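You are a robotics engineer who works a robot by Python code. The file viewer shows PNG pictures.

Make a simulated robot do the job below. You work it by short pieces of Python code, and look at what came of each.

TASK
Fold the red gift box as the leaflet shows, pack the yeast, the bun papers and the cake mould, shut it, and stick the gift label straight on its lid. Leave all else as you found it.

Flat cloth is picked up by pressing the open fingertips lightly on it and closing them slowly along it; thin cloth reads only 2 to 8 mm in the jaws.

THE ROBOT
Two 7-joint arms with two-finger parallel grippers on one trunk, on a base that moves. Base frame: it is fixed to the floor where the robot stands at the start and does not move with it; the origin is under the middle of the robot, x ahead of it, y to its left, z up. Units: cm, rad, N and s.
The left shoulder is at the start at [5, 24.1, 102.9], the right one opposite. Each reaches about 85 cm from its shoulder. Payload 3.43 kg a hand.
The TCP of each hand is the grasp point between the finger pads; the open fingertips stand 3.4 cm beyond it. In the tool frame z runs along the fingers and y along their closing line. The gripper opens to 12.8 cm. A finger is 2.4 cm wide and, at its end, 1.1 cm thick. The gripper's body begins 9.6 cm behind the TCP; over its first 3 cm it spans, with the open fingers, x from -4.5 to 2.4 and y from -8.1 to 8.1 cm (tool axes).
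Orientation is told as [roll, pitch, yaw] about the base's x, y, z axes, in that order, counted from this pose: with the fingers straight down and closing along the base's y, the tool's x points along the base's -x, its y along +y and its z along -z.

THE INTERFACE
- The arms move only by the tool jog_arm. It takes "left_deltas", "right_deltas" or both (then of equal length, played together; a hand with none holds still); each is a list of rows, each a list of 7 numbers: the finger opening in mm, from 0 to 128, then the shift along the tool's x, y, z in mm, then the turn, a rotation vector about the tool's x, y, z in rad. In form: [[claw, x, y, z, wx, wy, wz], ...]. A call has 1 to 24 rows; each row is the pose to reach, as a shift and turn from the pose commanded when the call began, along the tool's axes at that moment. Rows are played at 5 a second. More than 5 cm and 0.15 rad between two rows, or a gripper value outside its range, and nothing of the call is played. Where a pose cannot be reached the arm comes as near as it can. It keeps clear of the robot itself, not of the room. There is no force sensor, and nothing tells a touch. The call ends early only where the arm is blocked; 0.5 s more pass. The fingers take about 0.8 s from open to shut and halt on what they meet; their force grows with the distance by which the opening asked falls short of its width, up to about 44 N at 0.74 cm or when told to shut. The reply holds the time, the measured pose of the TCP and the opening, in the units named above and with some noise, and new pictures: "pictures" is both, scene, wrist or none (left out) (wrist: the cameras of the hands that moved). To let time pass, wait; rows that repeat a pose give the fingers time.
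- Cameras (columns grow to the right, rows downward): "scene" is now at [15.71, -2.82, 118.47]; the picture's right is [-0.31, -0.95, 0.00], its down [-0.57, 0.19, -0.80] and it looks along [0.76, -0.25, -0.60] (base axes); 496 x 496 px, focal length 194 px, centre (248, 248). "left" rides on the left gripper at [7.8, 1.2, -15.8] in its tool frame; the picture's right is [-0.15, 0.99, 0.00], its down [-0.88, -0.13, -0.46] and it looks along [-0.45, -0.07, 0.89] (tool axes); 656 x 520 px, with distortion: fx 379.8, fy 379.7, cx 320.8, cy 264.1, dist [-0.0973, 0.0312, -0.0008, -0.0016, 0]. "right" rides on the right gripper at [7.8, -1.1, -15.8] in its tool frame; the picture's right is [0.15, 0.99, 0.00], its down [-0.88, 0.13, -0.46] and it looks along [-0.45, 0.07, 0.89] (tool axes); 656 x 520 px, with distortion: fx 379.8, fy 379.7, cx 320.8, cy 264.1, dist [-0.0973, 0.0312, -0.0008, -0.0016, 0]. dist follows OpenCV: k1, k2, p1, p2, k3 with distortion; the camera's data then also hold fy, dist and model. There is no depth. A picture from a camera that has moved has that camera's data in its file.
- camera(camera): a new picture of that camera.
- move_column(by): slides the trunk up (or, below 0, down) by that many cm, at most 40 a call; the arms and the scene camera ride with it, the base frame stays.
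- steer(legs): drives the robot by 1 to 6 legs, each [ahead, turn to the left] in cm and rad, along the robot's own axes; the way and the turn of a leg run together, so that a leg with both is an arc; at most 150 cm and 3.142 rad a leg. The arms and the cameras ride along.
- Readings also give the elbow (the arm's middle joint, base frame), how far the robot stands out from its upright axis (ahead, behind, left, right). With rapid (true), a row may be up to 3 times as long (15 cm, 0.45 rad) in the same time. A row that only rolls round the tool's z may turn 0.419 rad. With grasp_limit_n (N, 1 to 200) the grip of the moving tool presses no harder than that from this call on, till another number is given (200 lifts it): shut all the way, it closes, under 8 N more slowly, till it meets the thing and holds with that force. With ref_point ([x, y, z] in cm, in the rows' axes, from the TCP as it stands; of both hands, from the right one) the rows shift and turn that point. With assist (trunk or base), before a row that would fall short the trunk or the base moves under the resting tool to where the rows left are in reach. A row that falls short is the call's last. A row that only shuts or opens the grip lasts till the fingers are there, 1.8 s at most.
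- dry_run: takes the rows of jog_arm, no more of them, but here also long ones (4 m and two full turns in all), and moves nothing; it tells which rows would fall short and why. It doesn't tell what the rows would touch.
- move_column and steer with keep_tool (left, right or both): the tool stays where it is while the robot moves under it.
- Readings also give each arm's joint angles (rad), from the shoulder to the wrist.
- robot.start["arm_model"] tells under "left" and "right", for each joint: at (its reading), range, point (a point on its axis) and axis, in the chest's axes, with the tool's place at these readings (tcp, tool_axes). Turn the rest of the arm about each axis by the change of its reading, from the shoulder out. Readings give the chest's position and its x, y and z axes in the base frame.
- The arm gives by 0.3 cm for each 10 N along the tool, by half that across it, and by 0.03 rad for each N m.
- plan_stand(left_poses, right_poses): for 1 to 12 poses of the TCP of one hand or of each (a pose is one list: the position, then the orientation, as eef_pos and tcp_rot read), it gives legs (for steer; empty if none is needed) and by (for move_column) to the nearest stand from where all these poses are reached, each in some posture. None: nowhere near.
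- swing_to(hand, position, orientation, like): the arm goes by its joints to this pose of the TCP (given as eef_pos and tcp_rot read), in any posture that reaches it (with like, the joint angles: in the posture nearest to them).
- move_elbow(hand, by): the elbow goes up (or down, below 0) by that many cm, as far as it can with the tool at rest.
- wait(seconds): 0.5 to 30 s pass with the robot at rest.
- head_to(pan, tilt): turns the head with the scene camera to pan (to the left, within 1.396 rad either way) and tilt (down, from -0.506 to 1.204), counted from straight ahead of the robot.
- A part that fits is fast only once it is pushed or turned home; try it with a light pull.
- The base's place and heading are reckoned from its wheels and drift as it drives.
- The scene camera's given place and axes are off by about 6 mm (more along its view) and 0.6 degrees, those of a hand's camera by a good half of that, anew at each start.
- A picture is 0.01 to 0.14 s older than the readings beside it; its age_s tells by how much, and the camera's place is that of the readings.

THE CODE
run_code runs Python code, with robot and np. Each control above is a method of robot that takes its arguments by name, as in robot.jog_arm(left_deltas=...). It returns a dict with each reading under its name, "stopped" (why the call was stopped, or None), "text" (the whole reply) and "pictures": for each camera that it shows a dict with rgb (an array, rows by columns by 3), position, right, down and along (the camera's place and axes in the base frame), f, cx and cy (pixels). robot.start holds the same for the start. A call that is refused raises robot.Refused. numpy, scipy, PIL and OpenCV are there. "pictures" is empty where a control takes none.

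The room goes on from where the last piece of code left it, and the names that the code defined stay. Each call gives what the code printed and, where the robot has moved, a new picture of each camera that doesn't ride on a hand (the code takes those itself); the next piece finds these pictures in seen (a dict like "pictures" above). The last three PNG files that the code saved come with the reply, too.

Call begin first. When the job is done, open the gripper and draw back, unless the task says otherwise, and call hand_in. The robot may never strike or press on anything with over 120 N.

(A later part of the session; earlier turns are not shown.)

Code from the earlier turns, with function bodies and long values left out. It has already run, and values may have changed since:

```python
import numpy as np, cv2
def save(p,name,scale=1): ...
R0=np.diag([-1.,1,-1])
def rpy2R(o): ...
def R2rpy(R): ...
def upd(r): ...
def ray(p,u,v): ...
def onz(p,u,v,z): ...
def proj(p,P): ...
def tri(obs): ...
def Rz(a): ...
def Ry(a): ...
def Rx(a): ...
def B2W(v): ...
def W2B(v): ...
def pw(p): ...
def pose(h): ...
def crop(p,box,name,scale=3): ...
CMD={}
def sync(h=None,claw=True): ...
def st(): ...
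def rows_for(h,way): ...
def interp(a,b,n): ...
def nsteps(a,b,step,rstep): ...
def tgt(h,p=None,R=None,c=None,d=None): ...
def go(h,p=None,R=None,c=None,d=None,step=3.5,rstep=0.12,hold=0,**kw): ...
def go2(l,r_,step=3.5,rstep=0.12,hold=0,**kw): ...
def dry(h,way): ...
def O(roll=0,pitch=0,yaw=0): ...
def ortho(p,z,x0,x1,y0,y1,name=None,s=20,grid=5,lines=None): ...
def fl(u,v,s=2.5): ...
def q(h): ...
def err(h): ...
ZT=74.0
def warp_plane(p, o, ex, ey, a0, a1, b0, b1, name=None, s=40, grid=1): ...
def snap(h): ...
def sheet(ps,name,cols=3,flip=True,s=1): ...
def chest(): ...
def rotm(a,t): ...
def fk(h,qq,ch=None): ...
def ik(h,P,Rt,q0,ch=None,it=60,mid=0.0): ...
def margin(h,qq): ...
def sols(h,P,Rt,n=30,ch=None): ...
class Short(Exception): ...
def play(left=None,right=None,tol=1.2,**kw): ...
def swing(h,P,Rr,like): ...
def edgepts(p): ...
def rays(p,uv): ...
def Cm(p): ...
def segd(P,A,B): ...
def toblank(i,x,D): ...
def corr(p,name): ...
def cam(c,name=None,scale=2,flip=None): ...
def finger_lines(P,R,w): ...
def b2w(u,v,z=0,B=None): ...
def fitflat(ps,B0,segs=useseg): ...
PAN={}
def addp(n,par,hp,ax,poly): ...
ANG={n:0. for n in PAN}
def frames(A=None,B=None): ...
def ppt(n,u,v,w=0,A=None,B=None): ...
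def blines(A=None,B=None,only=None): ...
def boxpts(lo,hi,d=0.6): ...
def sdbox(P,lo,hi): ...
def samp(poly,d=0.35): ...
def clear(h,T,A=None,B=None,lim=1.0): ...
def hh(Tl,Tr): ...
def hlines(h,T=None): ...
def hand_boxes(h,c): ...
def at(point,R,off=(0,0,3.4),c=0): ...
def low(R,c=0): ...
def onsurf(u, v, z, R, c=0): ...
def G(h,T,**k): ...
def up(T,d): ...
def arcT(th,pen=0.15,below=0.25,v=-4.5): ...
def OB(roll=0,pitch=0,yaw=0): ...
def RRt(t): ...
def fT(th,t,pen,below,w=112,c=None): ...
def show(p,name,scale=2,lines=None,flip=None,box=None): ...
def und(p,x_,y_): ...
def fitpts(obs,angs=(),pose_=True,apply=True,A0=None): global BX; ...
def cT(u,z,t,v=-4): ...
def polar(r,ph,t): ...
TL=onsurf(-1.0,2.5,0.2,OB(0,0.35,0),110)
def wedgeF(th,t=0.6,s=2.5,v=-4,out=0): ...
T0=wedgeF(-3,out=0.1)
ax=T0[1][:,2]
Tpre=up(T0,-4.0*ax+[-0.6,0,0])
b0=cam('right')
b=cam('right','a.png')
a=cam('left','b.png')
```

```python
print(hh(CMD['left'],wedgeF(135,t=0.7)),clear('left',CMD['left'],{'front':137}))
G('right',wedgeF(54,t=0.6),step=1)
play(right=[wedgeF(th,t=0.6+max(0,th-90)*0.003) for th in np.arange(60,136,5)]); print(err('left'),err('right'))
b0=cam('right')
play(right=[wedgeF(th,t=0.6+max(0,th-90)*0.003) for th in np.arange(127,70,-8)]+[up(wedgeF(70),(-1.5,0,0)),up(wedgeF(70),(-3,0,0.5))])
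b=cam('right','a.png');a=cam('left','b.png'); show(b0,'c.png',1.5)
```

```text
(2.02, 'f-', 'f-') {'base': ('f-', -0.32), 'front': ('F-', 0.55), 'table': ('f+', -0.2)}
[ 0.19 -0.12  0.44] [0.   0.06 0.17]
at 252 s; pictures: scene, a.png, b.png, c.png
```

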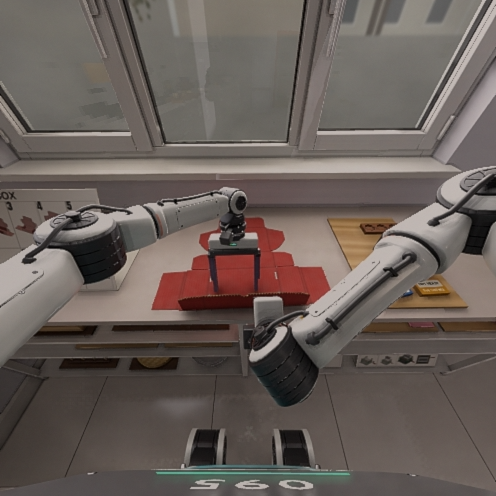

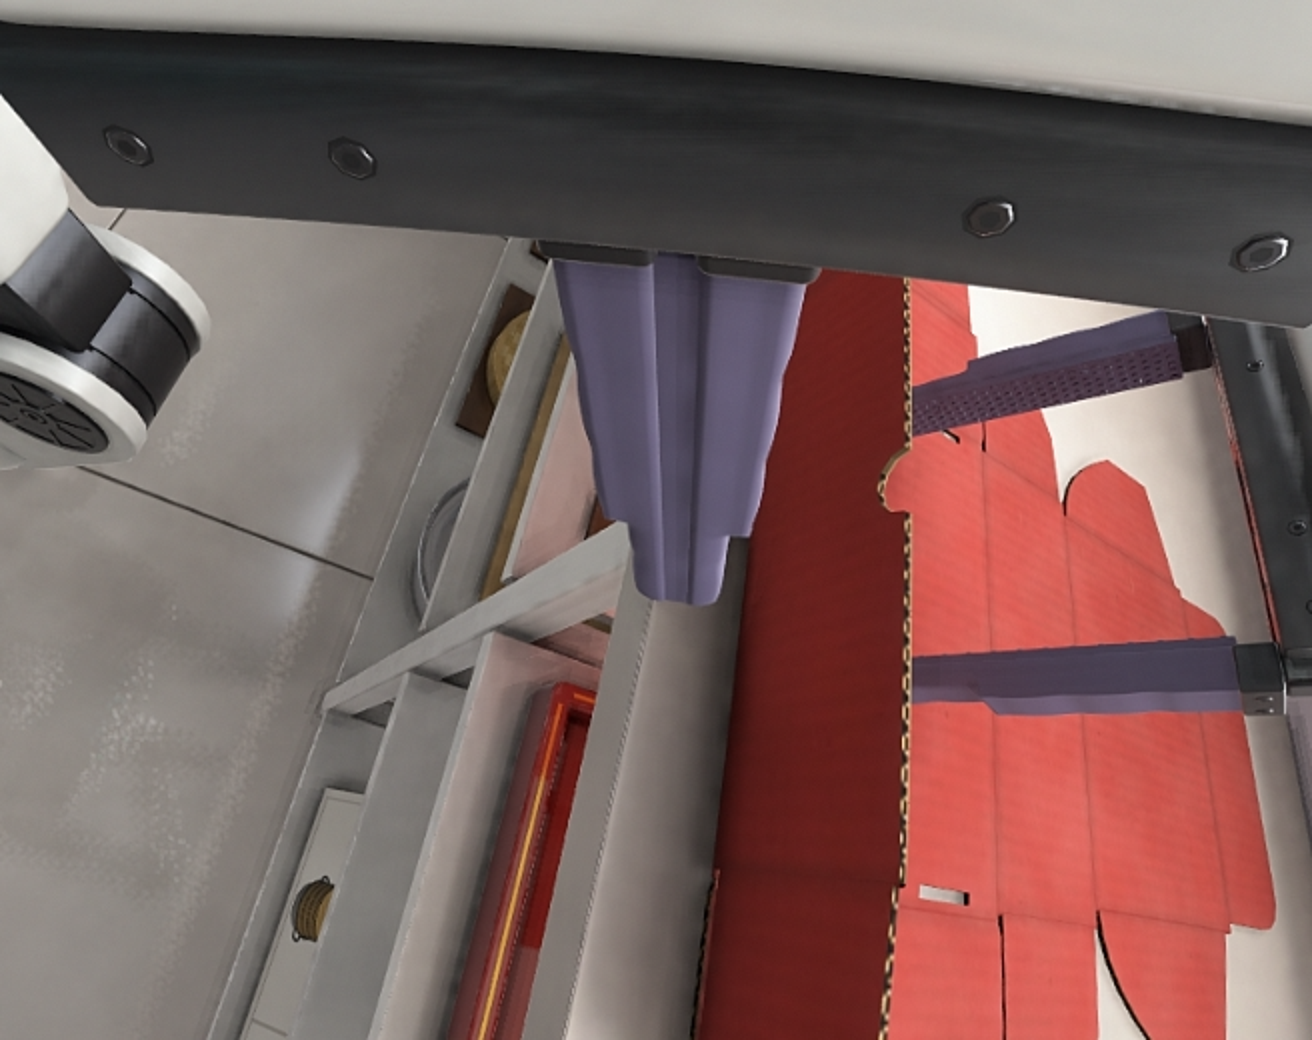

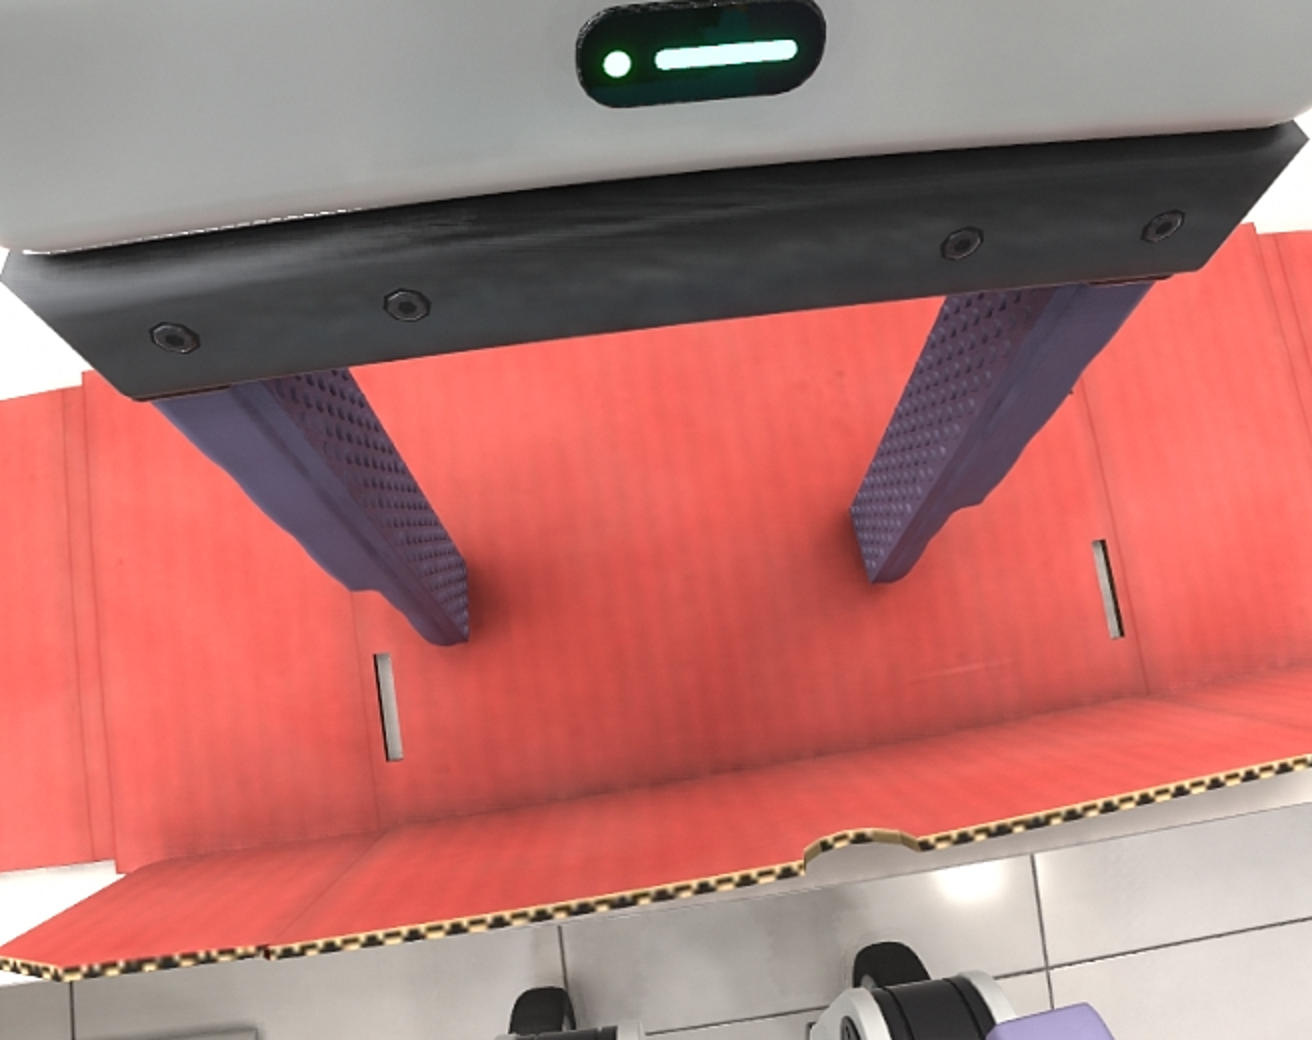

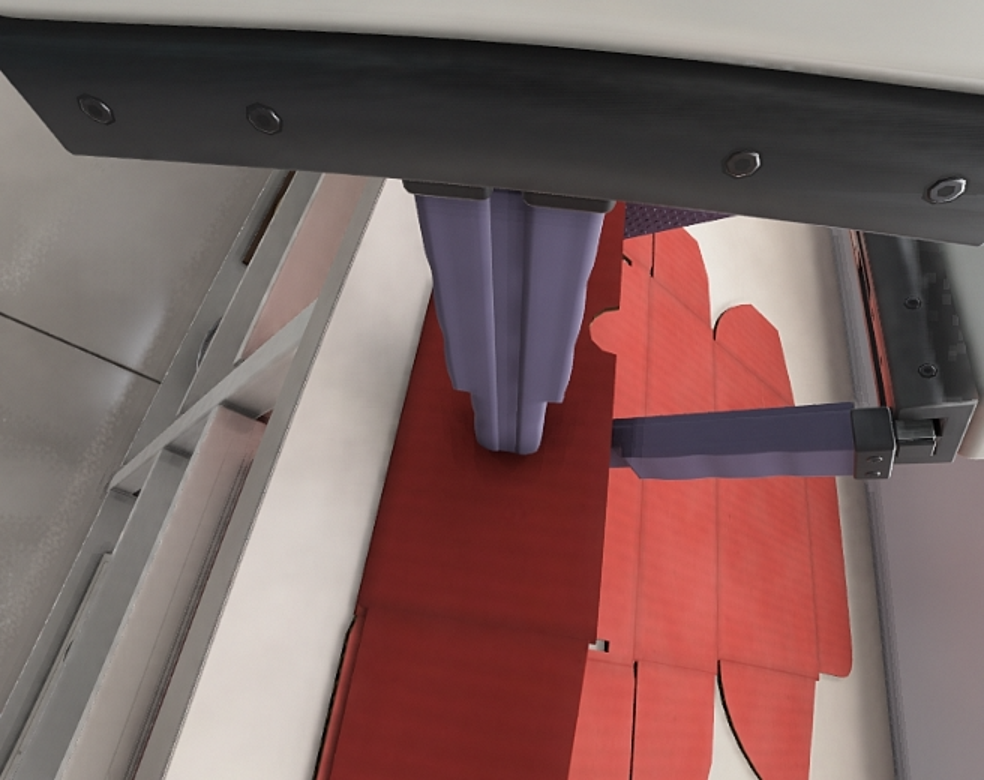

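```python
fitpts([(a,'base',-3.75,10.68,388,707),(a,'base',-3.75,-10.68,1108,589),(b,'base',3.75,-10.68,943,895),(a,'front',-14.7,-1.1,918,843),(a,'front',-14.7,1.1,806,866),(a,'front',-14.7,11.05,271,953),(b,'front',-14.7,-1.1,908,514),(b,'front',-14.7,-11.05,902,886)],['front'])
fitpts([(b0,'front',-14.7,-1.1,616,353),(b0,'front',-14.7,-11.05,596,643)],['front'],pose_=False,apply=False)
```

```text
B [68.161, 33.296, 0.045] {'front': np.float64(88.5)} res [0.06 0.07 0.13 0.06 0.03 0.13 0.06 0.1 ]
B [68.161, 33.296, 0.045] {'front': np.float64(131.6)} res [0.1  0.08]
at 252 s; pictures: none, as the robot has not moved
```

```python
go('right',(55,14,88),Ry(-0.3)@Rz(1.2)@R0,step=3)
P,R,c=CMD['left']
go('left',P+[-5.9,-1.0,0.05],Rz(-0.035)@R,step=0.3,rstep=0.01); print(err('left'))
a=cam('left','a.png')
go('left',d=(0,0,2),step=1); go('left',d=(2,0,8))
go('left',(66,44,94),O(),c=128)
a=snap('left'); BX=fitflat([a],[62.3,32.3,0.0],segs=[8,9,10,14,15,16,21,22]); show(a,'a.png',2,blines())
```

```text
[ 0.2  -0.22  0.37]
fit [62.61 32.46] 0.0373 rms 0.052 639
at 262 s; pictures: scene, a.png
```

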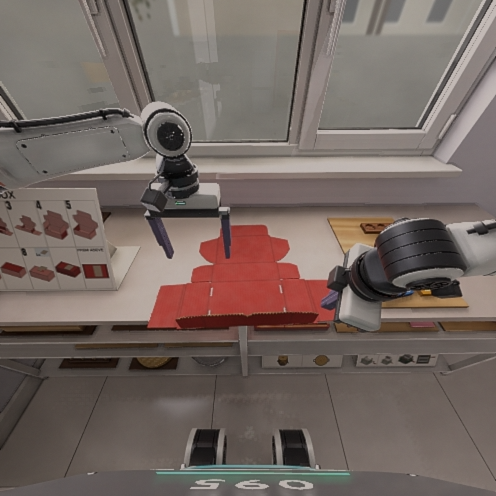

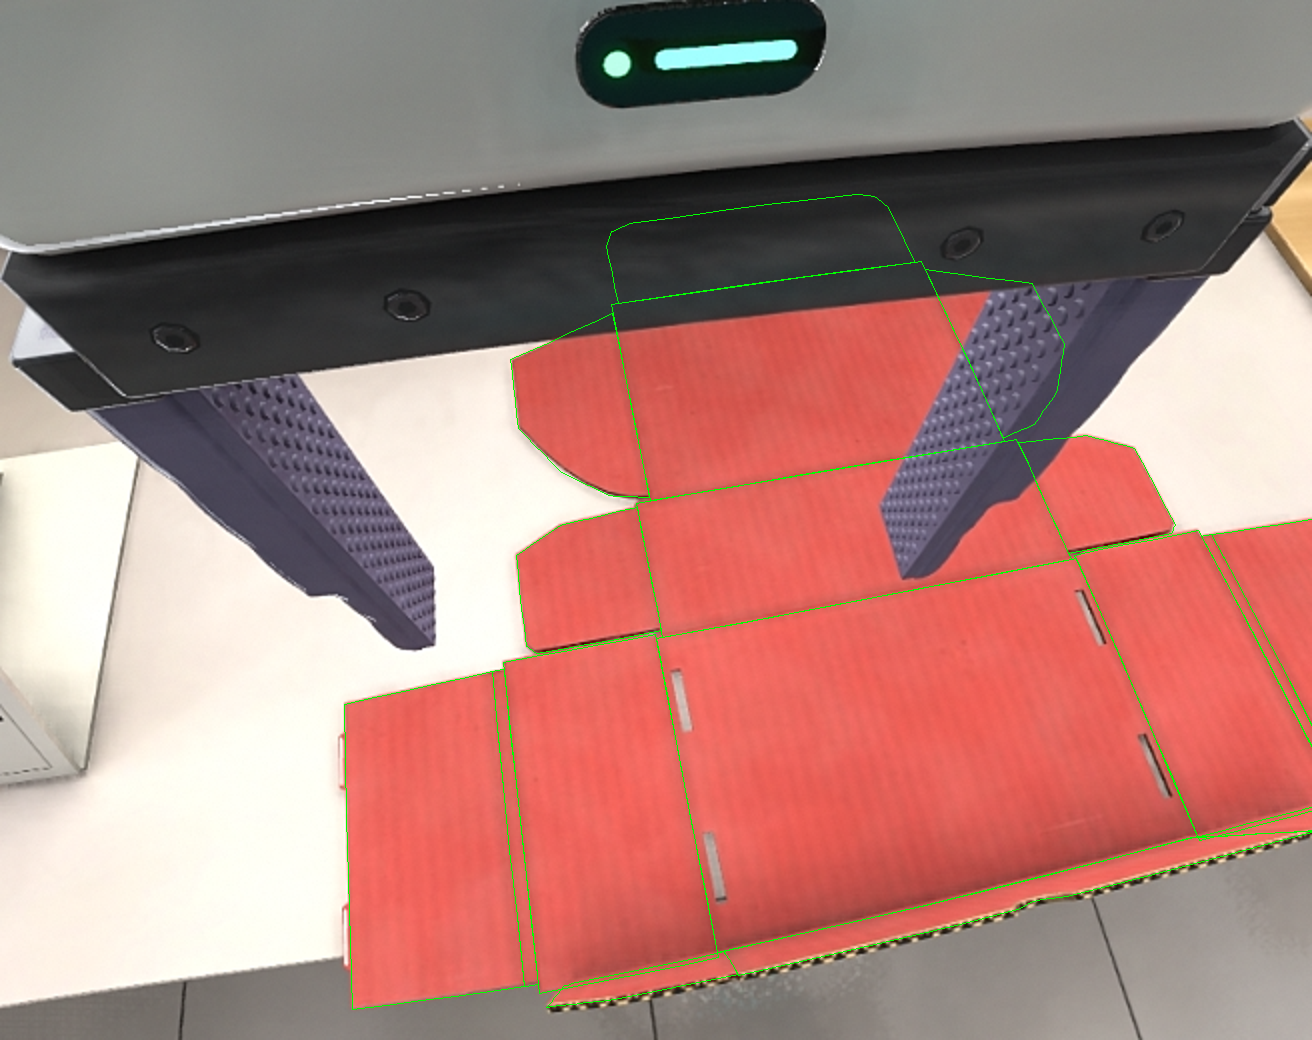

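```python
print(onz(a,*und(a,200,979),74),onz(a,*und(a,330,961),74))
ANG['tilt']=0.
def frames(A=None,B=None):
    A={**ANG,**(A or {})}; B=BX if B is None else B
    R,t=Rz(B[2]),np.array([B[0],B[1],ZT+0.1])
    if A['tilt']:
        Q=rotm(np.array([0,1.,0]),np.radians(A['tilt'])); hp=np.array([7.1,0,0]); R,t=R@Q,t+R@(hp-Q@hp)
    F={'base':(R,t)}
    for n,p in PAN.items():
        if p['par'] is None: continue
        R,t=F[p['par']]; Q=rotm(p['ax'],np.radians(A[n])); F[n]=(R@Q,t+R@(p['hp']-Q@p['hp']))
    return F
def wedgeB(th,t,s,v=-1.5):
    a_=np.radians(th); lim=90-np.degrees(t); L=14.3
    if th<=lim: return at(b2w(7.1-L*np.cos(a_),v,L*np.sin(a_)),RRt(t),(0,-1.1,3.4-s),0)
    r=L-s; return at(b2w(7.1-r*np.cos(a_)-0.1*np.sin(a_),v,0.1+r*np.sin(a_)),RRt(t),(0,-1.1,3.4),0)
TL=onsurf(11.0,1.5,0.2,OB(0,0.3,0),110)
ths=np.arange(0,79,3.)
wb=[wedgeB(th,min(1.0,0.62+th*0.008),min(2.8,1.8+th*0.03)) for th in ths]
print(dry('left',[TL]),dry('right',[wb[i] for i in (0,5,10,15,20,26)]))
for i in (0,10,20,23,26): print(ths[i],hh(TL,wb[i]),clear('left',TL,{'tilt':ths[i],'back':ths[i]},lim=3),clear('right',wb[i],{'tilt':ths[i],'back':ths[i]}))
```

```text
[56.89 65.87 74.  ] [56.93 60.12 74.  ]
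left hand would fall short: row 1 (row 1: the arm is stretched; short by 2.6 cm and 0.035 rad; no clear posture reaches the last pose from here; it does with the base 10.0 cm ahead and 0.0 to the left; it does with the tool turned by [-0.175, -0.489, 0.0] rad about the base axes; with assist the robot looks for a place from which the rows are in reach) every row is in reach
0.0 (16.23, 'f-', 'f-') {'base': ('f-', 2.77), 'back': ('f-', 0.04), 'lid': ('f-', 2.42), 'beL': ('f+', 2.85), 'table': ('f+', 0.2)} {'base': ('f-', 0.04), 'front': ('f-', 0.04), 'table': ('f+', -2.74)}
30.0 (13.9, 'f-', 'f-') {'base': ('f-', 2.77), 'back': ('f+', 0.04), 'lid': ('f+', 2.42), 'beL': ('f+', 2.85), 'table': ('f+', 0.2)} {'base': ('f-', -0.01), 'front': ('f-', -0.01)}
60.0 (10.99, 'F-', 'f-') {'base': ('f+', 2.77), 'back': ('f+', 0.04), 'lid': ('f+', 2.42), 'beL': ('f+', 2.85), 'table': ('f+', 0.2)} {'base': ('f-', 0.06)}
69.0 (9.68, 'F-', 'f-') {'base': ('f+', 2.77), 'back': ('f-', 0.04), 'lid': ('f+', 2.42), 'beL': ('f+', 2.85), 'table': ('f+', 0.2)} {'base': ('f-', 0.06)}
78.0 (8.19, 'body', 'f-') {'base': ('f-', 2.76), 'front': ('body', 1.38), 'back': ('f-', 0.04), 'lid': ('f-', 2.42), 'feL': ('body', 2.69), 'beL': ('f+', 2.85), 'table': ('f+', 0.2)} {'base': ('f-', 0.05)}
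at 262 s; pictures: scene
```

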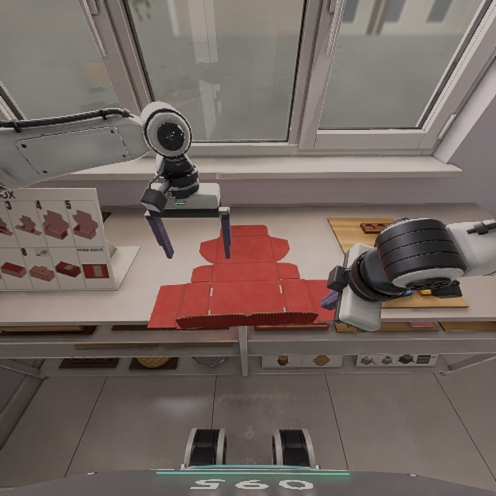

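```python
go('right',(55,14,94))
go('left',(64,44,99))
upd(robot.move_column(by=-5)); sync()
r=upd(robot.steer(legs=[[3,0.0]])); sync()
a=snap('left'); BX=fitflat([a],BX,segs=[8,9,10,14,15,16,21,22]); show(a,'a.png',2,blines())
TL=onsurf(11.0,2.5,0.2,OB(0,0.3,0),110)
wb=[wedgeB(th,min(1.0,0.62+th*0.008),min(2.8,1.8+th*0.03)) for th in ths]
Tpre=up(wb[0],-3.0*wb[0][1][:,2]+[-0.7,0,0])
print(dry('left',[TL]),dry('right',[Tpre]+[wb[i] for i in (0,5,10,15,20,26)])); st()
```

```text
fit [62.82 32.39] 0.0389 rms 0.053 688
every row is in reach every row is in reach
left p [67.04 43.95 94.14] err [-0.    0.01  0.03] rerr [0.002, 0.001, 0.002] w 12.81 elb [ 53.28  70.26 113.7 ] q [ 1.8   0.55 -1.55  1.67  1.78 -1.69  1.15]
right p [58.03 13.97 89.12] err [-0.01 -0.    0.02] rerr [-0.0, -0.001, -0.0] w 0.0 elb [ 45.12 -15.19 115.  ] q [ 1.97  0.89 -1.82  2.38  1.49 -1.41  0.28]
chest [ 20.88  31.93 107.6 ] t 266.7
at 267 s; pictures: scene, a.png
```

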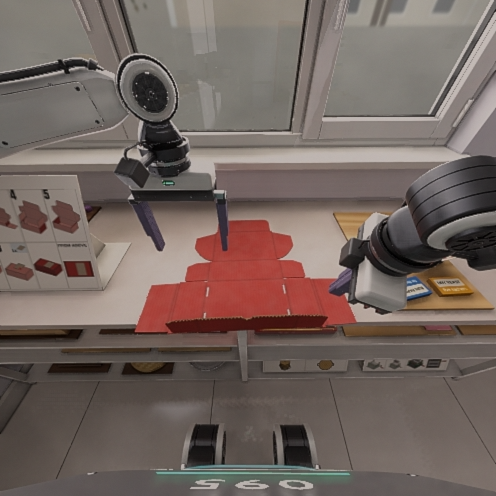

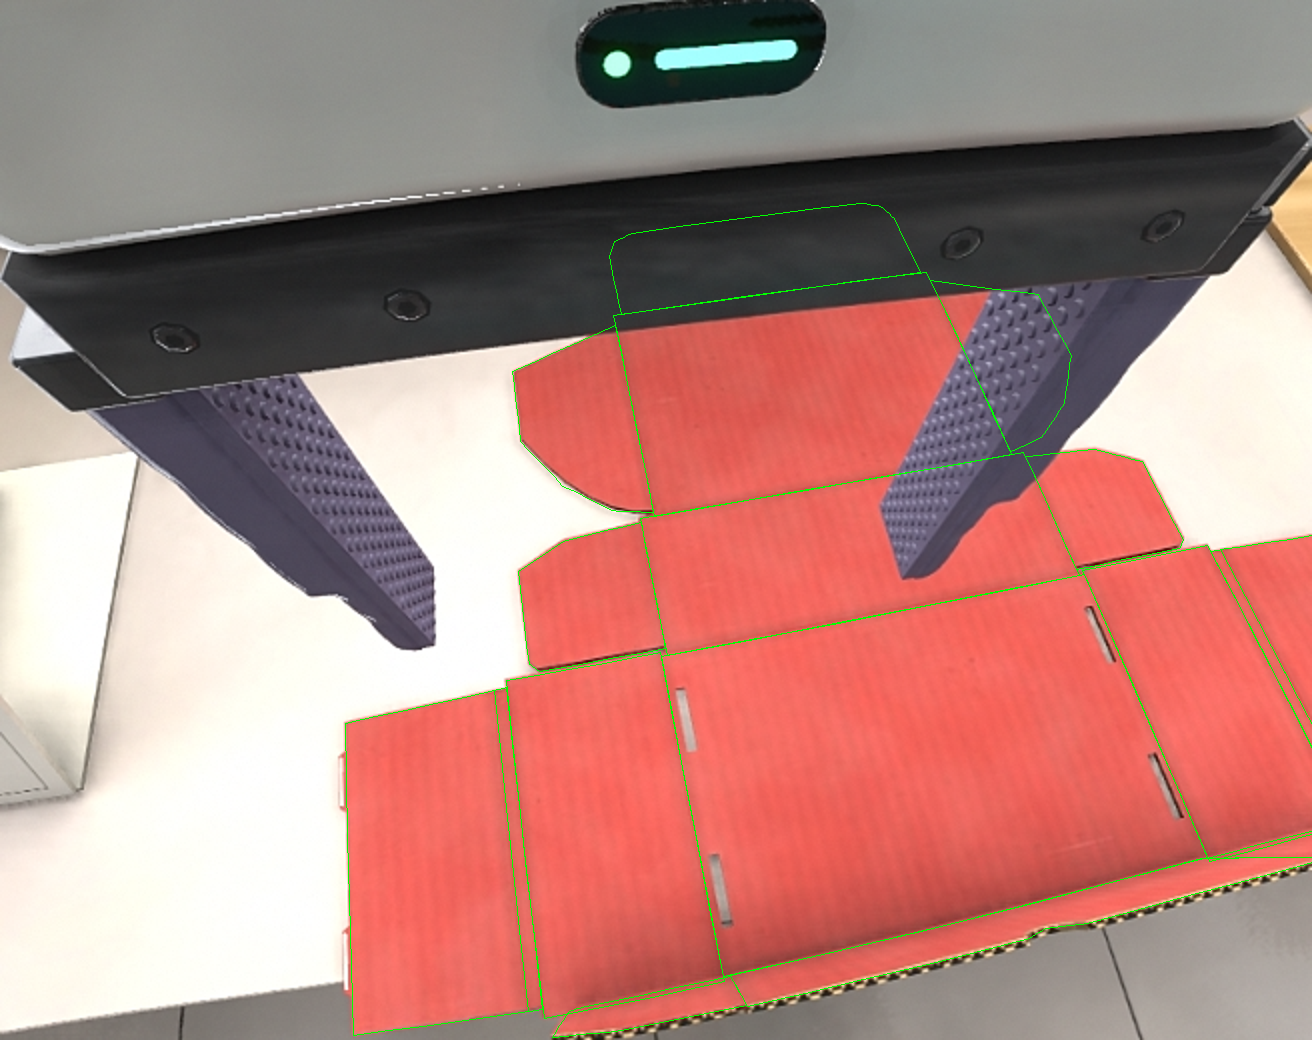

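```python
go2(up(TL,8),up(Tpre,(0,-4,11)))
go2(up(TL,0.6),Tpre,step=2)
go2(up(TL,-0.5),up(wb[0],(-0.5,0,-0.1)),step=0.6)
print(err('left'),err('right'))
play(right=wb[:13]); print(err('left'),err('right'))
b=cam('right');a=cam('left');sheet([a,b],'a.png',2)
```

```text
MSG: ['right hand out of reach, approached as far as the arm can: row 3 (row 3: joint 4 at its end (1 is at the shoulder); short by 1.7 cm and 0.07 rad)']
STOP None {'left': array([-3.12,  3.25,  3.32]), 'right': array([ 3.43, -6.26,  0.77])}
Traceback (most recent call last):
  File "code55", line 2, in <module>
    go2(up(TL,8),up(Tpre,(0,-4,11)))
    ~~~^^^^^^^^^^^^^^^^^^^^^^^^^^^^^
  File "code5", line 75, in go2
    return play(left=a+[a[-1]]*hold,right=b+[b[-1]]*hold,**kw)
  File "code18", line 20, in play
    raise Short()
Short
at 268 s; pictures: scene
```

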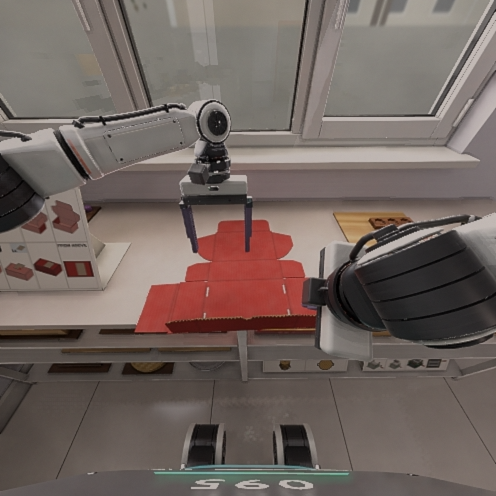

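```python
sync()
w1=(np.array([54,22,88.]),RRt(0.15),0); w2=(np.array([51.5,31,86.]),RRt(0.15),0); w3=(np.array([51.3,31,80.]),RRt(0.45),0)
print([clear('right',w_) for w_ in (w1,w2,w3,Tpre)]); print(dry('right',[w1,w2,w3,Tpre]+wb[::2]))
G('right',w1);G('right',w2);G('right',w3)
G('left',up(TL,5))
go2(up(TL,0.6),Tpre,step=2)
go2(up(TL,-0.5),up(wb[0],(-0.5,0,-0.1)),step=0.6)
print(err('left'),err('right'))
play(right=wb[:13]); print(err('left'),err('right'))
b=cam('right');a=cam('left');sheet([a,b],'a.png',2)
```

```text
[{}, {}, {}, {'table': ('f+', -0.3)}]
every row is in reach
[0.09 0.22 0.61] [ 0.02 -0.17 -0.  ]
[0.28 0.24 0.59] [-0.19 -0.06 -0.2 ]
at 278 s; pictures: scene, a.png
```

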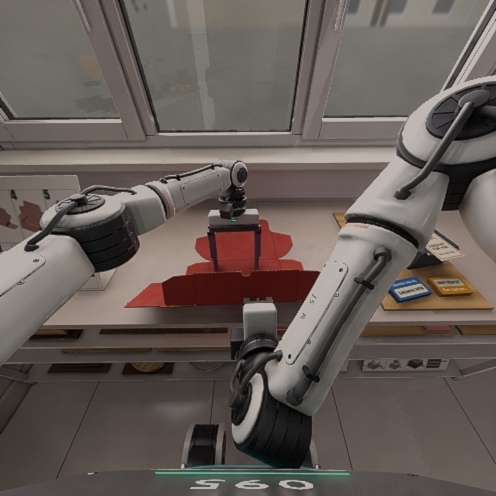

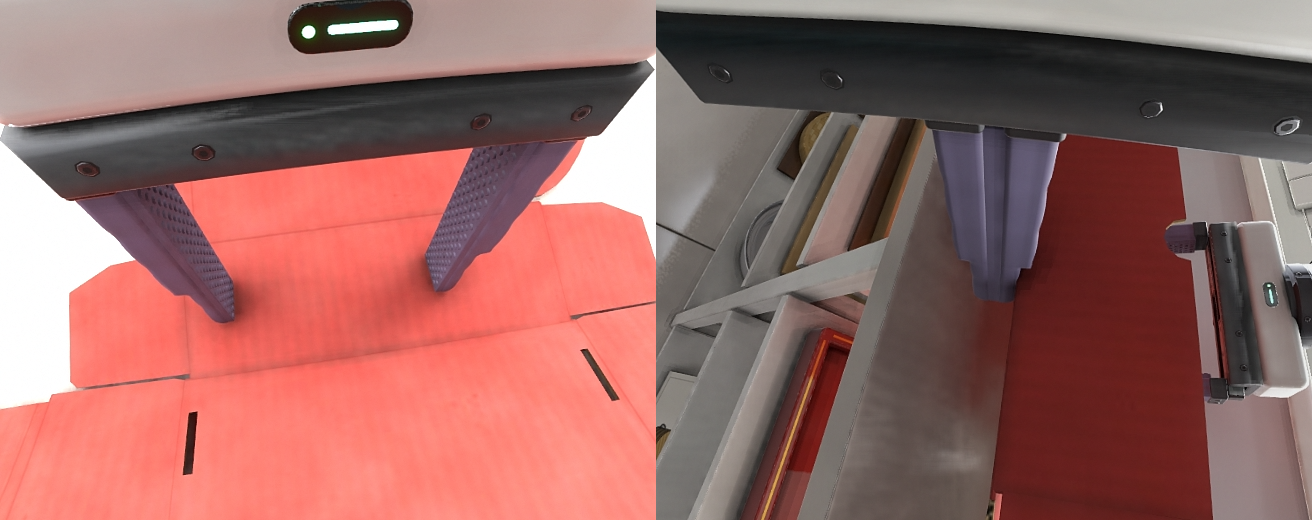

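```python
play(right=wb[13:22]); print(err('left'),err('right'))
play(right=wb[22:]); print(err('left'),err('right'))
b0=cam('right');a0=cam('left')
play(right=wb[::-1][1:18]); print(err('left'),err('right'))
b=cam('right');a=cam('left');sheet([a0,b0,a,b],'a.png',2)
```

```text
[0.28 0.24 0.58] [-0.04 -0.1   0.06]
[0.17 0.2  0.67] [-0.1  -0.04 -0.01]
[0.15 0.2  0.68] [ 0.01 -0.3  -0.05]
at 285 s; pictures: scene, a.png
```

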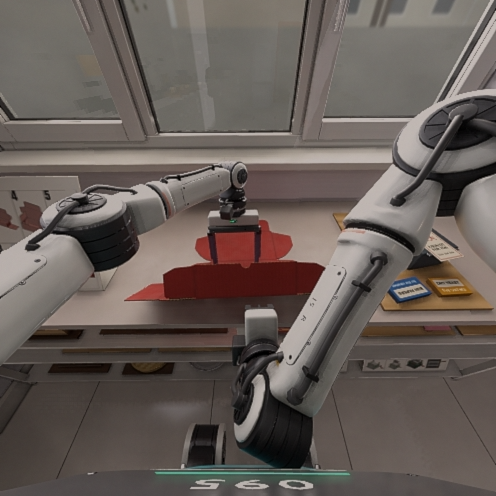

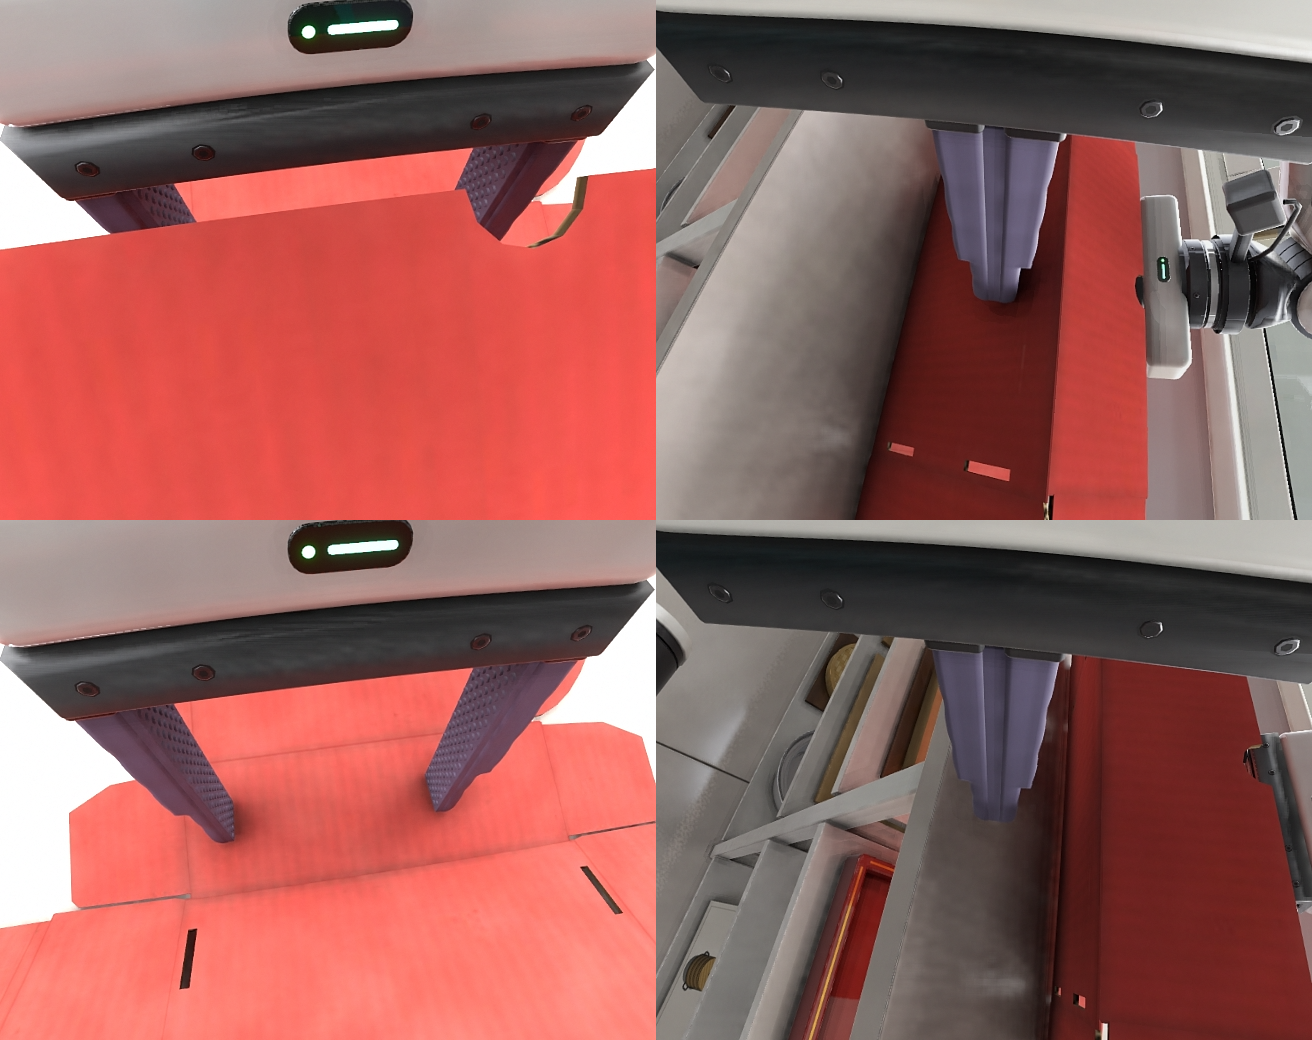

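```python
def Rzx(z,xh):
    z=np.array(z,float);z/=np.linalg.norm(z); x_=np.array(xh,float); x_=x_-z*(x_@z); x_/=np.linalg.norm(x_); return np.c_[x_,np.cross(z,x_),z]
def chain(h,way,q0=None,ch=None,verbose=True):
    qq=q(h) if q0 is None else np.array(q0); out=[]
    for w_ in way:
        qq,e,el=ik(h,w_[0],w_[1],qq,ch,it=50,mid=0.15); out.append((qq,e,el))
    if verbose:
        for qq,e,el in out: print('  ',qq,'e %.2f m %.2f'%(e,margin(h,qq)),'elb',el)
    return out
def support(R,n,c=0):
    # fingertip corner that leads in direction n
    w=c/20+1.1; cs=[np.array([a_,b_,3.4]) for a_ in (-1.2,1.2) for b_ in (-w,w)]
    return max(cs,key=lambda k:(R@k)@n)
def pushBack(th,r=11.5,al=20,be=7,v=-8.3,B=None):
    B=BX if B is None else B
    t,al,be=np.radians([th,al,be]); rad=np.array([np.cos(t),0,np.sin(t)]); n=np.array([-np.sin(t),0,np.cos(t)])
    d=(np.array([0,1,0])*np.cos(al)-rad*np.sin(al))*np.cos(be)+n*np.sin(be)
    Q=Rz(B[2]); R=Q@Rzx(d,(-1,0,0))
    C=b2w(7.1,v,0.1,B)+Q@(rad*r)
    k=support(R,Q@n); P=C-R@np.array([0,0,3.4]); P=P-Q@n*((R@(k-[0,0,3.4]))@(Q@n)+0.1)
    return (P,R,0)
B2=np.array([64.5,32,0.0]); ch=(np.array([28,32,106.]),np.eye(3))
BXs=BX.copy(); BX=B2
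TH2=onsurf(-2.8,8,0.2,O(0,1.0,np.pi/2),35)
for th in (36,60,90,120,138):
    T=pushBack(th); print(th,T[0],clear('right',T,{'back':th},lim=2),clear('left',TH2,{'back':th},lim=1.5))
BX=BXs
print('R'); chain('right',[pushBack(th,B=B2) for th in (36,60,90,120,138)],[1.3,0.6,-1.5,1.5,1.4,-1,1],ch)
print('L',TH2[0]); 
for o in sols('left',TH2[0],TH2[1],ch=ch): print(o)
```

```text
36 [83.07 20.53 79.84] {'lid': ('f+', 0.05), 'wingR': ('F+', 0.14), 'table': ('body', -0.02)} {'base': ('f-', 0.01), 'front': ('F+', 0.97), 'feL': ('F+', 0.92), 'sideL': ('f+', 1.44), 'table': ('f+', 0.2)}
60 [79.73 20.53 84.02] {'lid': ('f+', 0.07), 'wingR': ('f+', 0.25)} {'base': ('f-', 0.01), 'front': ('F+', 0.97), 'feL': ('F+', 0.92), 'sideL': ('f+', 1.44), 'table': ('f+', 0.2)}
90 [73.31 20.53 86.75] {'lid': ('f+', 0.0), 'wingR': ('f-', 0.19)} {'base': ('f-', 0.01), 'front': ('F+', 0.97), 'feL': ('F+', 0.92), 'sideL': ('f+', 1.44), 'table': ('f+', 0.2)}
120 [67.07 20.53 86.1 ] {'lid': ('f-', 0.03), 'wingR': ('f-', 0.22)} {'base': ('f-', 0.01), 'front': ('F+', 0.97), 'feL': ('F+', 0.92), 'wingL': ('body', 1.4), 'sideL': ('f+', 1.44), 'table': ('f+', 0.2)}
138 [63.62 20.53 84.15] {'lid': ('f-', 0.07), 'wingR': ('F-', 0.19)} {'base': ('f-', 0.01), 'front': ('F+', 0.97), 'back': ('F-', 0.91), 'lid': ('F-', 1.19), 'feL': ('F+', 0.92), 'beL': ('F-', 0.98), 'wingL': ('F-', -0.11), 'sideL': ('f+', 1.44), 'table': ('f+', 0.2)}
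R
   [ 1.19  0.16 -0.54  0.05  1.86 -1.96 -0.44] e 2.60 m 0.02 elb [62.21  4.1  96.16]
   [ 1.56 -0.03 -0.53  0.05  1.63 -1.99 -0.69] e 21.29 m 0.02 elb [ 63.97   9.75 107.35]
   [ 2.95 -0.38 -0.79  0.05  1.5  -1.99 -1.3 ] e 82.32 m 0.02 elb [ 37.08  20.74 133.98]
   [ 2.95 -0.38 -0.85  0.05  1.53 -1.99 -1.33] e 82.36 m 0.02 elb [ 37.16  20.81 133.93]
   [ 2.95 -0.38 -0.84  0.05  1.58 -1.99 -1.47] e 85.84 m 0.02 elb [ 37.14  20.8  133.94]
L [61.7  42.86 77.05]
(array([ 0.98,  1.22, -1.48,  2.11, -0.99,  0.63, -1.27]), 0.40506024728576584, array([43.38, 84.61, 99.26]))
(array([ 0.64,  1.19, -1.09,  2.11, -1.14,  0.75, -1.18]), 0.40503214539727184, array([41.64, 84.24, 96.02]))
(array([ 0.13,  0.91, -0.42,  2.11, -1.43,  1.11, -1.04]), 0.40494107427716663, array([37.38, 80.16, 86.82]))
(array([ 0.08,  0.83, -0.32,  2.11,  1.66, -1.2 ,  2.11]), 0.40493411221383235, array([36.61, 78.51, 84.77]))
(array([ 0.76,  1.21, -1.23,  2.11,  2.05, -0.7 ,  1.93]), 0.40491466922336006, array([42.26, 84.43, 97.2 ]))
(array([-1.05,  2.47,  0.19,  2.11, -2.29, -0.55,  0.3 ]), 0.09608884920776184, array([ 55.26,  75.12, 116.42]))
at 285 s; pictures: none, as the robot has not moved
```

```python
def pushBack(th,r=11.5,al=20,be=7,v=-8.3,B=None,xh=(0,0,1)):
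    B=BX if B is None else B
    t,al,be=np.radians([th,al,be]); rad=np.array([np.cos(t),0,np.sin(t)]); n=np.array([-np.sin(t),0,np.cos(t)])
    d=(np.array([0,1,0])*np.cos(al)-rad*np.sin(al))*np.cos(be)+n*np.sin(be)
    Q=Rz(B[2]); R=Q@Rzx(d,xh)
    C=b2w(7.1,v,0.1,B)+Q@(rad*r)
    k=support(R,Q@n); P=C-R@np.array([0,0,3.4]); P=P-Q@n*((R@(k-[0,0,3.4]))@(Q@n)+0.1)
    return (P,R,0)
def sched(th,xh): return pushBack(th,r=np.interp(th,[40,80,138],[17,12,12]),al=np.interp(th,[40,90],[8,20]),be=np.interp(th,[40,90],[3,7]),xh=xh)
BX=np.array([63.5,32,0.0]); ch=(np.array([28,32,101.]),np.eye(3))
for xh in ((0,0,1),(-1,0,0)):
    print(xh)
    for th in (36,60,90,120,138):
        T=sched(th,xh); print(th,T[0],clear('right',T,{'back':th},lim=4))
    T=sched(90,xh)
    for o in sols('right',T[0],T[1],ch=ch,n=20)[:3]:
        print('from',o); chain('right',[sched(th,xh) for th in (75,60,45,36)],o[0],ch); chain('right',[sched(th,xh) for th in (115,138)],o[0],ch)
BX=BXs
```

```text
(0, 0, 1)
36 [85.85 20.34 82.84] {'lid': ('f-', 0.04), 'tuck': ('f+', 3.2), 'wingR': ('F-', 0.02)}
60 [79.9  20.4  86.34] {'lid': ('f-', 0.02), 'wingR': ('F-', -0.0)}
90 [72.26 20.53 87.25] {'back': ('f-', 3.13), 'lid': ('f-', 0.02), 'beR': ('f-', 3.93), 'wingR': ('F-', 0.06)}
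120 [65.8  20.53 86.52] {'back': ('f+', 3.36), 'lid': ('f-', 0.07), 'wingR': ('F-', 0.14)}
138 [62.25 20.53 84.48] {'back': ('f+', 3.13), 'lid': ('f-', 0.03), 'beR': ('f+', 3.9), 'wingR': ('f-', 0.25)}
from (array([ 1.34,  1.04, -1.44,  1.69, -0.49,  1.07, -1.44]), 0.8256978288382397, array([ 49.99, -17.85,  97.27]))
   [ 1.23  0.89 -1.33  1.43 -0.45  1.23 -1.54] e 0.00 m 0.78 elb [ 52.88 -15.08  94.5 ]
   [ 1.19  0.74 -1.25  1.15 -0.42  1.37 -1.61] e 0.00 m 0.63 elb [ 55.6  -11.65  92.5 ]
   [ 1.17  0.57 -1.21  0.82 -0.4   1.51 -1.7 ] e 0.00 m 0.50 elb [58.2  -7.29 91.02]
   [ 1.18  0.44 -1.2   0.55 -0.4   1.62 -1.78] e 0.00 m 0.38 elb [59.94 -3.51 90.54]
   [ 1.22  1.27 -1.37  2.06 -0.61  0.79 -1.29] e 0.00 m 0.45 elb [ 43.46 -21.17  97.63]
   [ 0.98  1.45 -1.31  2.31 -0.58  0.52 -1.4 ] e 0.00 m 0.21 elb [ 37.87 -22.68  98.36]
from (array([ 0.81,  0.86, -0.67,  1.69, -0.92,  1.31, -1.14]), 0.7002825399715646, array([ 49.33, -14.82,  87.48]))
   [ 0.91  0.77 -0.8   1.43 -0.79  1.38 -1.33] e 0.00 m 0.63 elb [ 52.19 -12.76  87.94]
   [ 1.01  0.67 -0.9   1.15 -0.68  1.45 -1.48] e 0.00 m 0.55 elb [ 55.07 -10.12  88.62]
   [ 1.08  0.53 -0.98  0.82 -0.59  1.54 -1.63] e 0.00 m 0.46 elb [57.85 -6.48 89.12]
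   [ 1.14  0.42 -1.05  0.55 -0.54  1.64 -1.74] e 0.00 m 0.37 elb [59.76 -3.16 89.74]
   [ 0.6   1.12 -0.62  2.06 -0.93  0.98 -1.03] e 0.00 m 0.45 elb [ 42.62 -19.5   89.93]
   [ 0.25  1.36 -0.52  2.31 -0.83  0.62 -1.18] e 0.00 m 0.21 elb [ 36.53 -22.2   94.12]
from (array([ 0.8 ,  0.86, -0.67,  1.69,  2.22, -1.31,  2.  ]), 0.6438476908695128, array([ 49.33, -14.77,  87.39]))
   [ 0.8   0.67 -0.56  1.43  2.18 -1.48  1.91] e 0.00 m 0.52 elb [ 52.1  -10.52  84.83]
   [ 0.86  0.52 -0.5   1.15  2.15 -1.6   1.8 ] e 0.00 m 0.40 elb [54.86 -6.68 84.43]
   [ 0.94  0.39 -0.45  0.82  2.1  -1.69  1.65] e 0.00 m 0.31 elb [57.52 -2.97 85.33]
   [ 1.02  0.3  -0.41  0.55  2.02 -1.77  1.51] e 0.00 m 0.24 elb [59.44 -0.45 86.98]
   [ 0.53  1.06 -0.5   2.06  2.15 -1.04  2.16] e 0.00 m 0.45 elb [ 42.52 -18.7   88.06]
   [ 0.05  1.22 -0.25  2.31  2.13 -0.74  2.11] e 0.00 m 0.21 elb [ 35.47 -21.04  89.95]
(-1, 0, 0)
36 [85.84 20.34 82.86] {'lid': ('f+', 0.02), 'tuck': ('f+', 3.24), 'wingR': ('F+', -0.14), 'table': ('body', 2.51)}
60 [79.92 20.4  86.33] {'lid': ('f+', 0.04), 'wingR': ('F+', 0.13)}
90 [72.31 20.53 87.25] {'back': ('f-', 3.27), 'lid': ('f-', 0.0), 'wingR': ('f-', 0.2)}
120 [65.82 20.53 86.53] {'back': ('f-', 3.49), 'lid': ('f-', 0.05), 'wingR': ('f-', 0.22)}
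138 [62.25 20.53 84.48] {'back': ('f-', 3.23), 'lid': ('f-', 0.02), 'beR': ('f-', 4.0), 'wingR': ('F-', 0.22)}
from (array([ 0.67,  0.7 , -0.4 ,  1.68,  2.04, -1.47,  0.57]), 0.5345615926345237, array([ 49.52, -11.44,  83.16]))
   [ 0.76  0.6  -0.45  1.43  2.09 -1.55  0.42] e 0.00 m 0.46 elb [52.17 -8.98 83.3 ]
   [ 0.84  0.49 -0.45  1.15  2.11 -1.63  0.27] e 0.00 m 0.38 elb [54.9  -6.02 83.92]
   [ 0.94  0.38 -0.42  0.82  2.07 -1.7   0.1 ] e 0.00 m 0.30 elb [57.53 -2.73 85.18]
   [ 1.02  0.29 -0.39  0.55  2.01 -1.77 -0.05] e 0.00 m 0.24 elb [59.43 -0.38 86.93]
   [ 0.38  0.85 -0.24  2.06  1.97 -1.25  0.7 ] e 0.00 m 0.45 elb [ 42.62 -15.04  82.37]
   [-0.04  0.88 -0.01  2.31  1.87 -1.06  0.67] e 0.00 m 0.21 elb [ 34.21 -16.04  81.23]
from (array([ 0.67,  0.69, -0.39,  1.69, -1.12,  1.48, -2.56]), 0.4399267298407006, array([ 49.54, -11.23,  82.95]))
   [ 0.74  0.58 -0.41  1.43 -1.08  1.57 -2.71] e 0.00 m 0.29 elb [52.2  -8.4  82.81]
   [ 0.83  0.47 -0.4   1.15 -1.08  1.65 -2.85] e 0.00 m 0.15 elb [54.93 -5.41 83.48]
   [ 0.92  0.34 -0.33  0.82 -1.15  1.74 -2.98] e 0.86 m 0.02 elb [57.56 -1.88 84.69]
   [ 1.    0.26 -0.26  0.57 -1.26  1.8  -2.98] e 3.71 m 0.02 elb [59.33  0.32 86.36]
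   [ 0.37  0.82 -0.21  2.06 -1.2   1.28 -2.43] e 0.00 m 0.45 elb [ 42.68 -14.42  81.67]
   [-0.04  0.8   0.03  2.31 -1.31  1.13 -2.45] e 0.00 m 0.21 elb [ 34.16 -14.5   79.49]
from (array([ 1.93,  0.95, -2.25,  1.69,  0.01,  0.99,  2.93]), 0.07620173782160622, array([ 51.63, -16.33, 106.6 ]))
   [ 1.75  0.84 -2.13  1.43  0.09  1.17  2.85] e 0.00 m 0.15 elb [ 54.82 -14.04 103.89]
   [ 1.6   0.72 -2.03  1.15  0.15  1.33  2.8 ] e 0.00 m 0.20 elb [ 57.53 -11.17 100.86]
   [ 1.45  0.57 -1.92  0.82  0.17  1.48  2.78] e 0.00 m 0.22 elb [59.78 -7.32 96.93]
   [ 1.34  0.45 -1.82  0.55  0.13  1.6   2.79] e 0.00 m 0.21 elb [60.92 -3.73 93.92]
   [ 2.08  1.18 -2.36  2.06 -0.12  0.68  2.98] e 0.18 m 0.02 elb [ 45.2  -20.22 106.1 ]
   [ 1.81  1.43 -2.19  2.31 -0.36  0.47  2.98] e 1.33 m 0.02 elb [ 38.96 -22.6  101.27]
at 285 s; pictures: none, as the robot has not moved
```

```python
G('right',(np.array([53,29,82.]),RRt(0.5),0),step=1.5)
G('right',(np.array([52,27,90.]),RRt(0.1),0),step=2)
go('right',(56,8,98),O(0,0,0.8))
P,R,c=CMD['left']
go('left',P+[0.3,0,0.1],Rz(-0.09)@R,step=0.3,rstep=0.008); print(err('left'))
go('left',d=(0.2,0,1.5),step=0.3)
a=cam('left','a.png')
```

```text
[-0.05  0.25  0.65]
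at 294 s; pictures: scene, a.png
```

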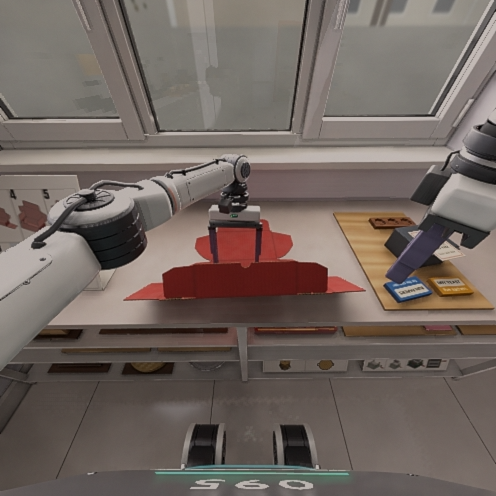

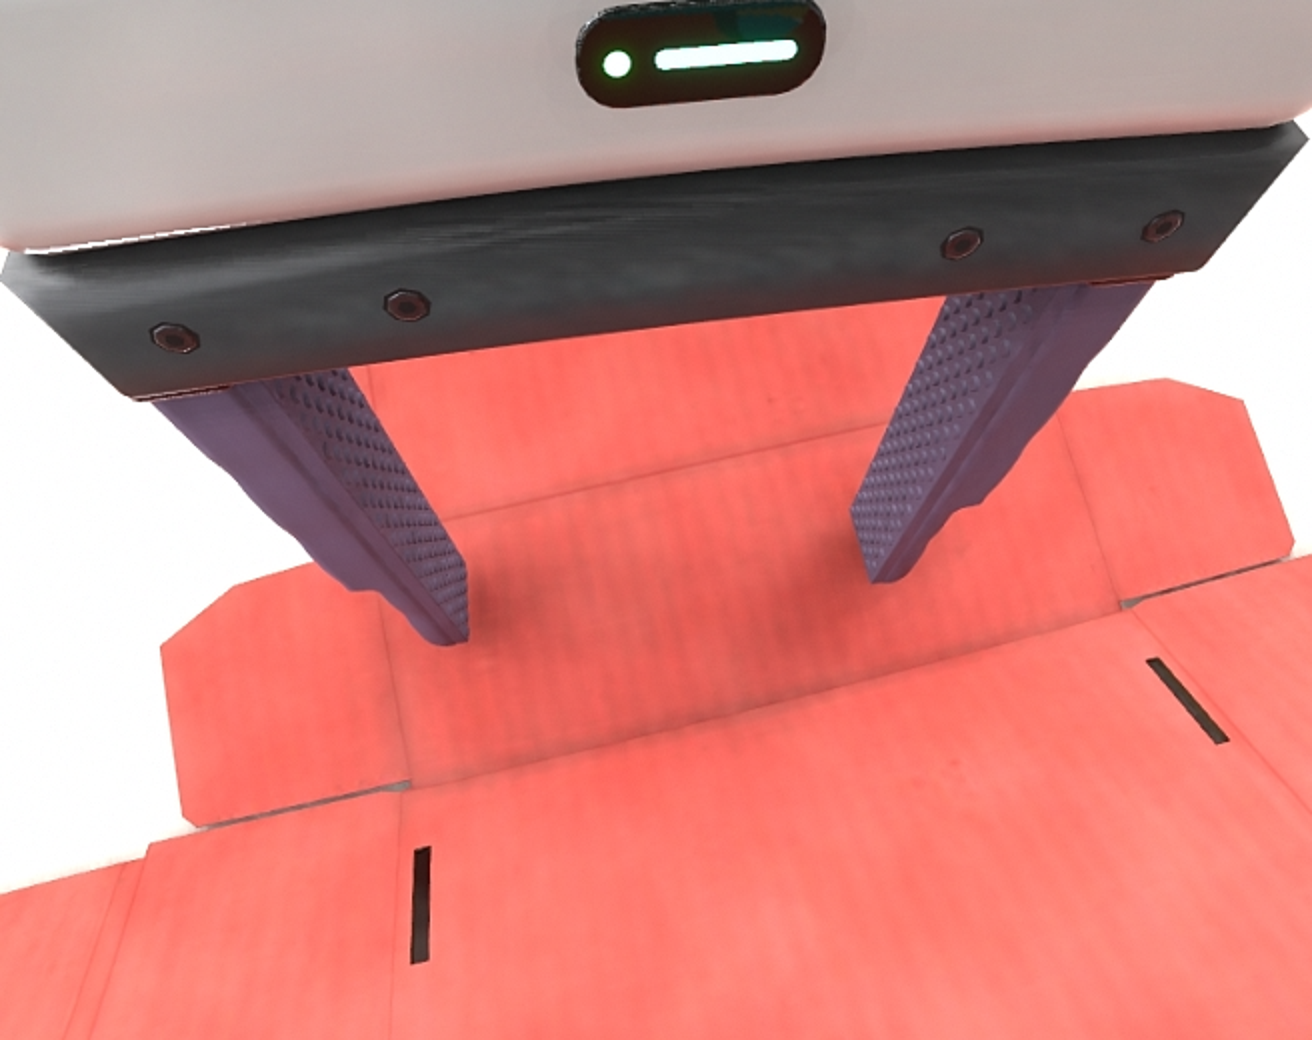

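```python
go('left',(75,37,95),OB(0,0.1,0),step=3)
go('left',(64,52,104),O())
go('right',(52,4,104),O(0,0,0))
r=upd(robot.steer(legs=[[7,0.0]])); sync(); print(r['stopped'])
upd(robot.move_column(by=-5)); sync()
go('left',(70,46,100),O(0,0,-0.2),c=128)
a=snap('left'); show(a,'a.png',2,blines({'tilt':42,'back':42}))
st()
```

```text
None
left p [70.18 45.97 99.96] err [ 0.18 -0.03 -0.04] rerr [0.003, -0.002, 0.005] w 12.8 elb [ 56.91  71.54 114.76] q [ 2.04  0.59 -1.51  1.68  2.   -1.84  0.96]
right p [59.    3.84 98.84] err [ 0.   -0.01 -0.04] rerr [0.0, 0.0, 0.0] w 0.0 elb [ 42.99 -19.55 112.73] q [ 2.4   1.14 -1.78  2.12  2.16 -1.85  1.02]
chest [ 27.87  31.86 102.6 ] t 302.8
at 303 s; pictures: scene, a.png
```

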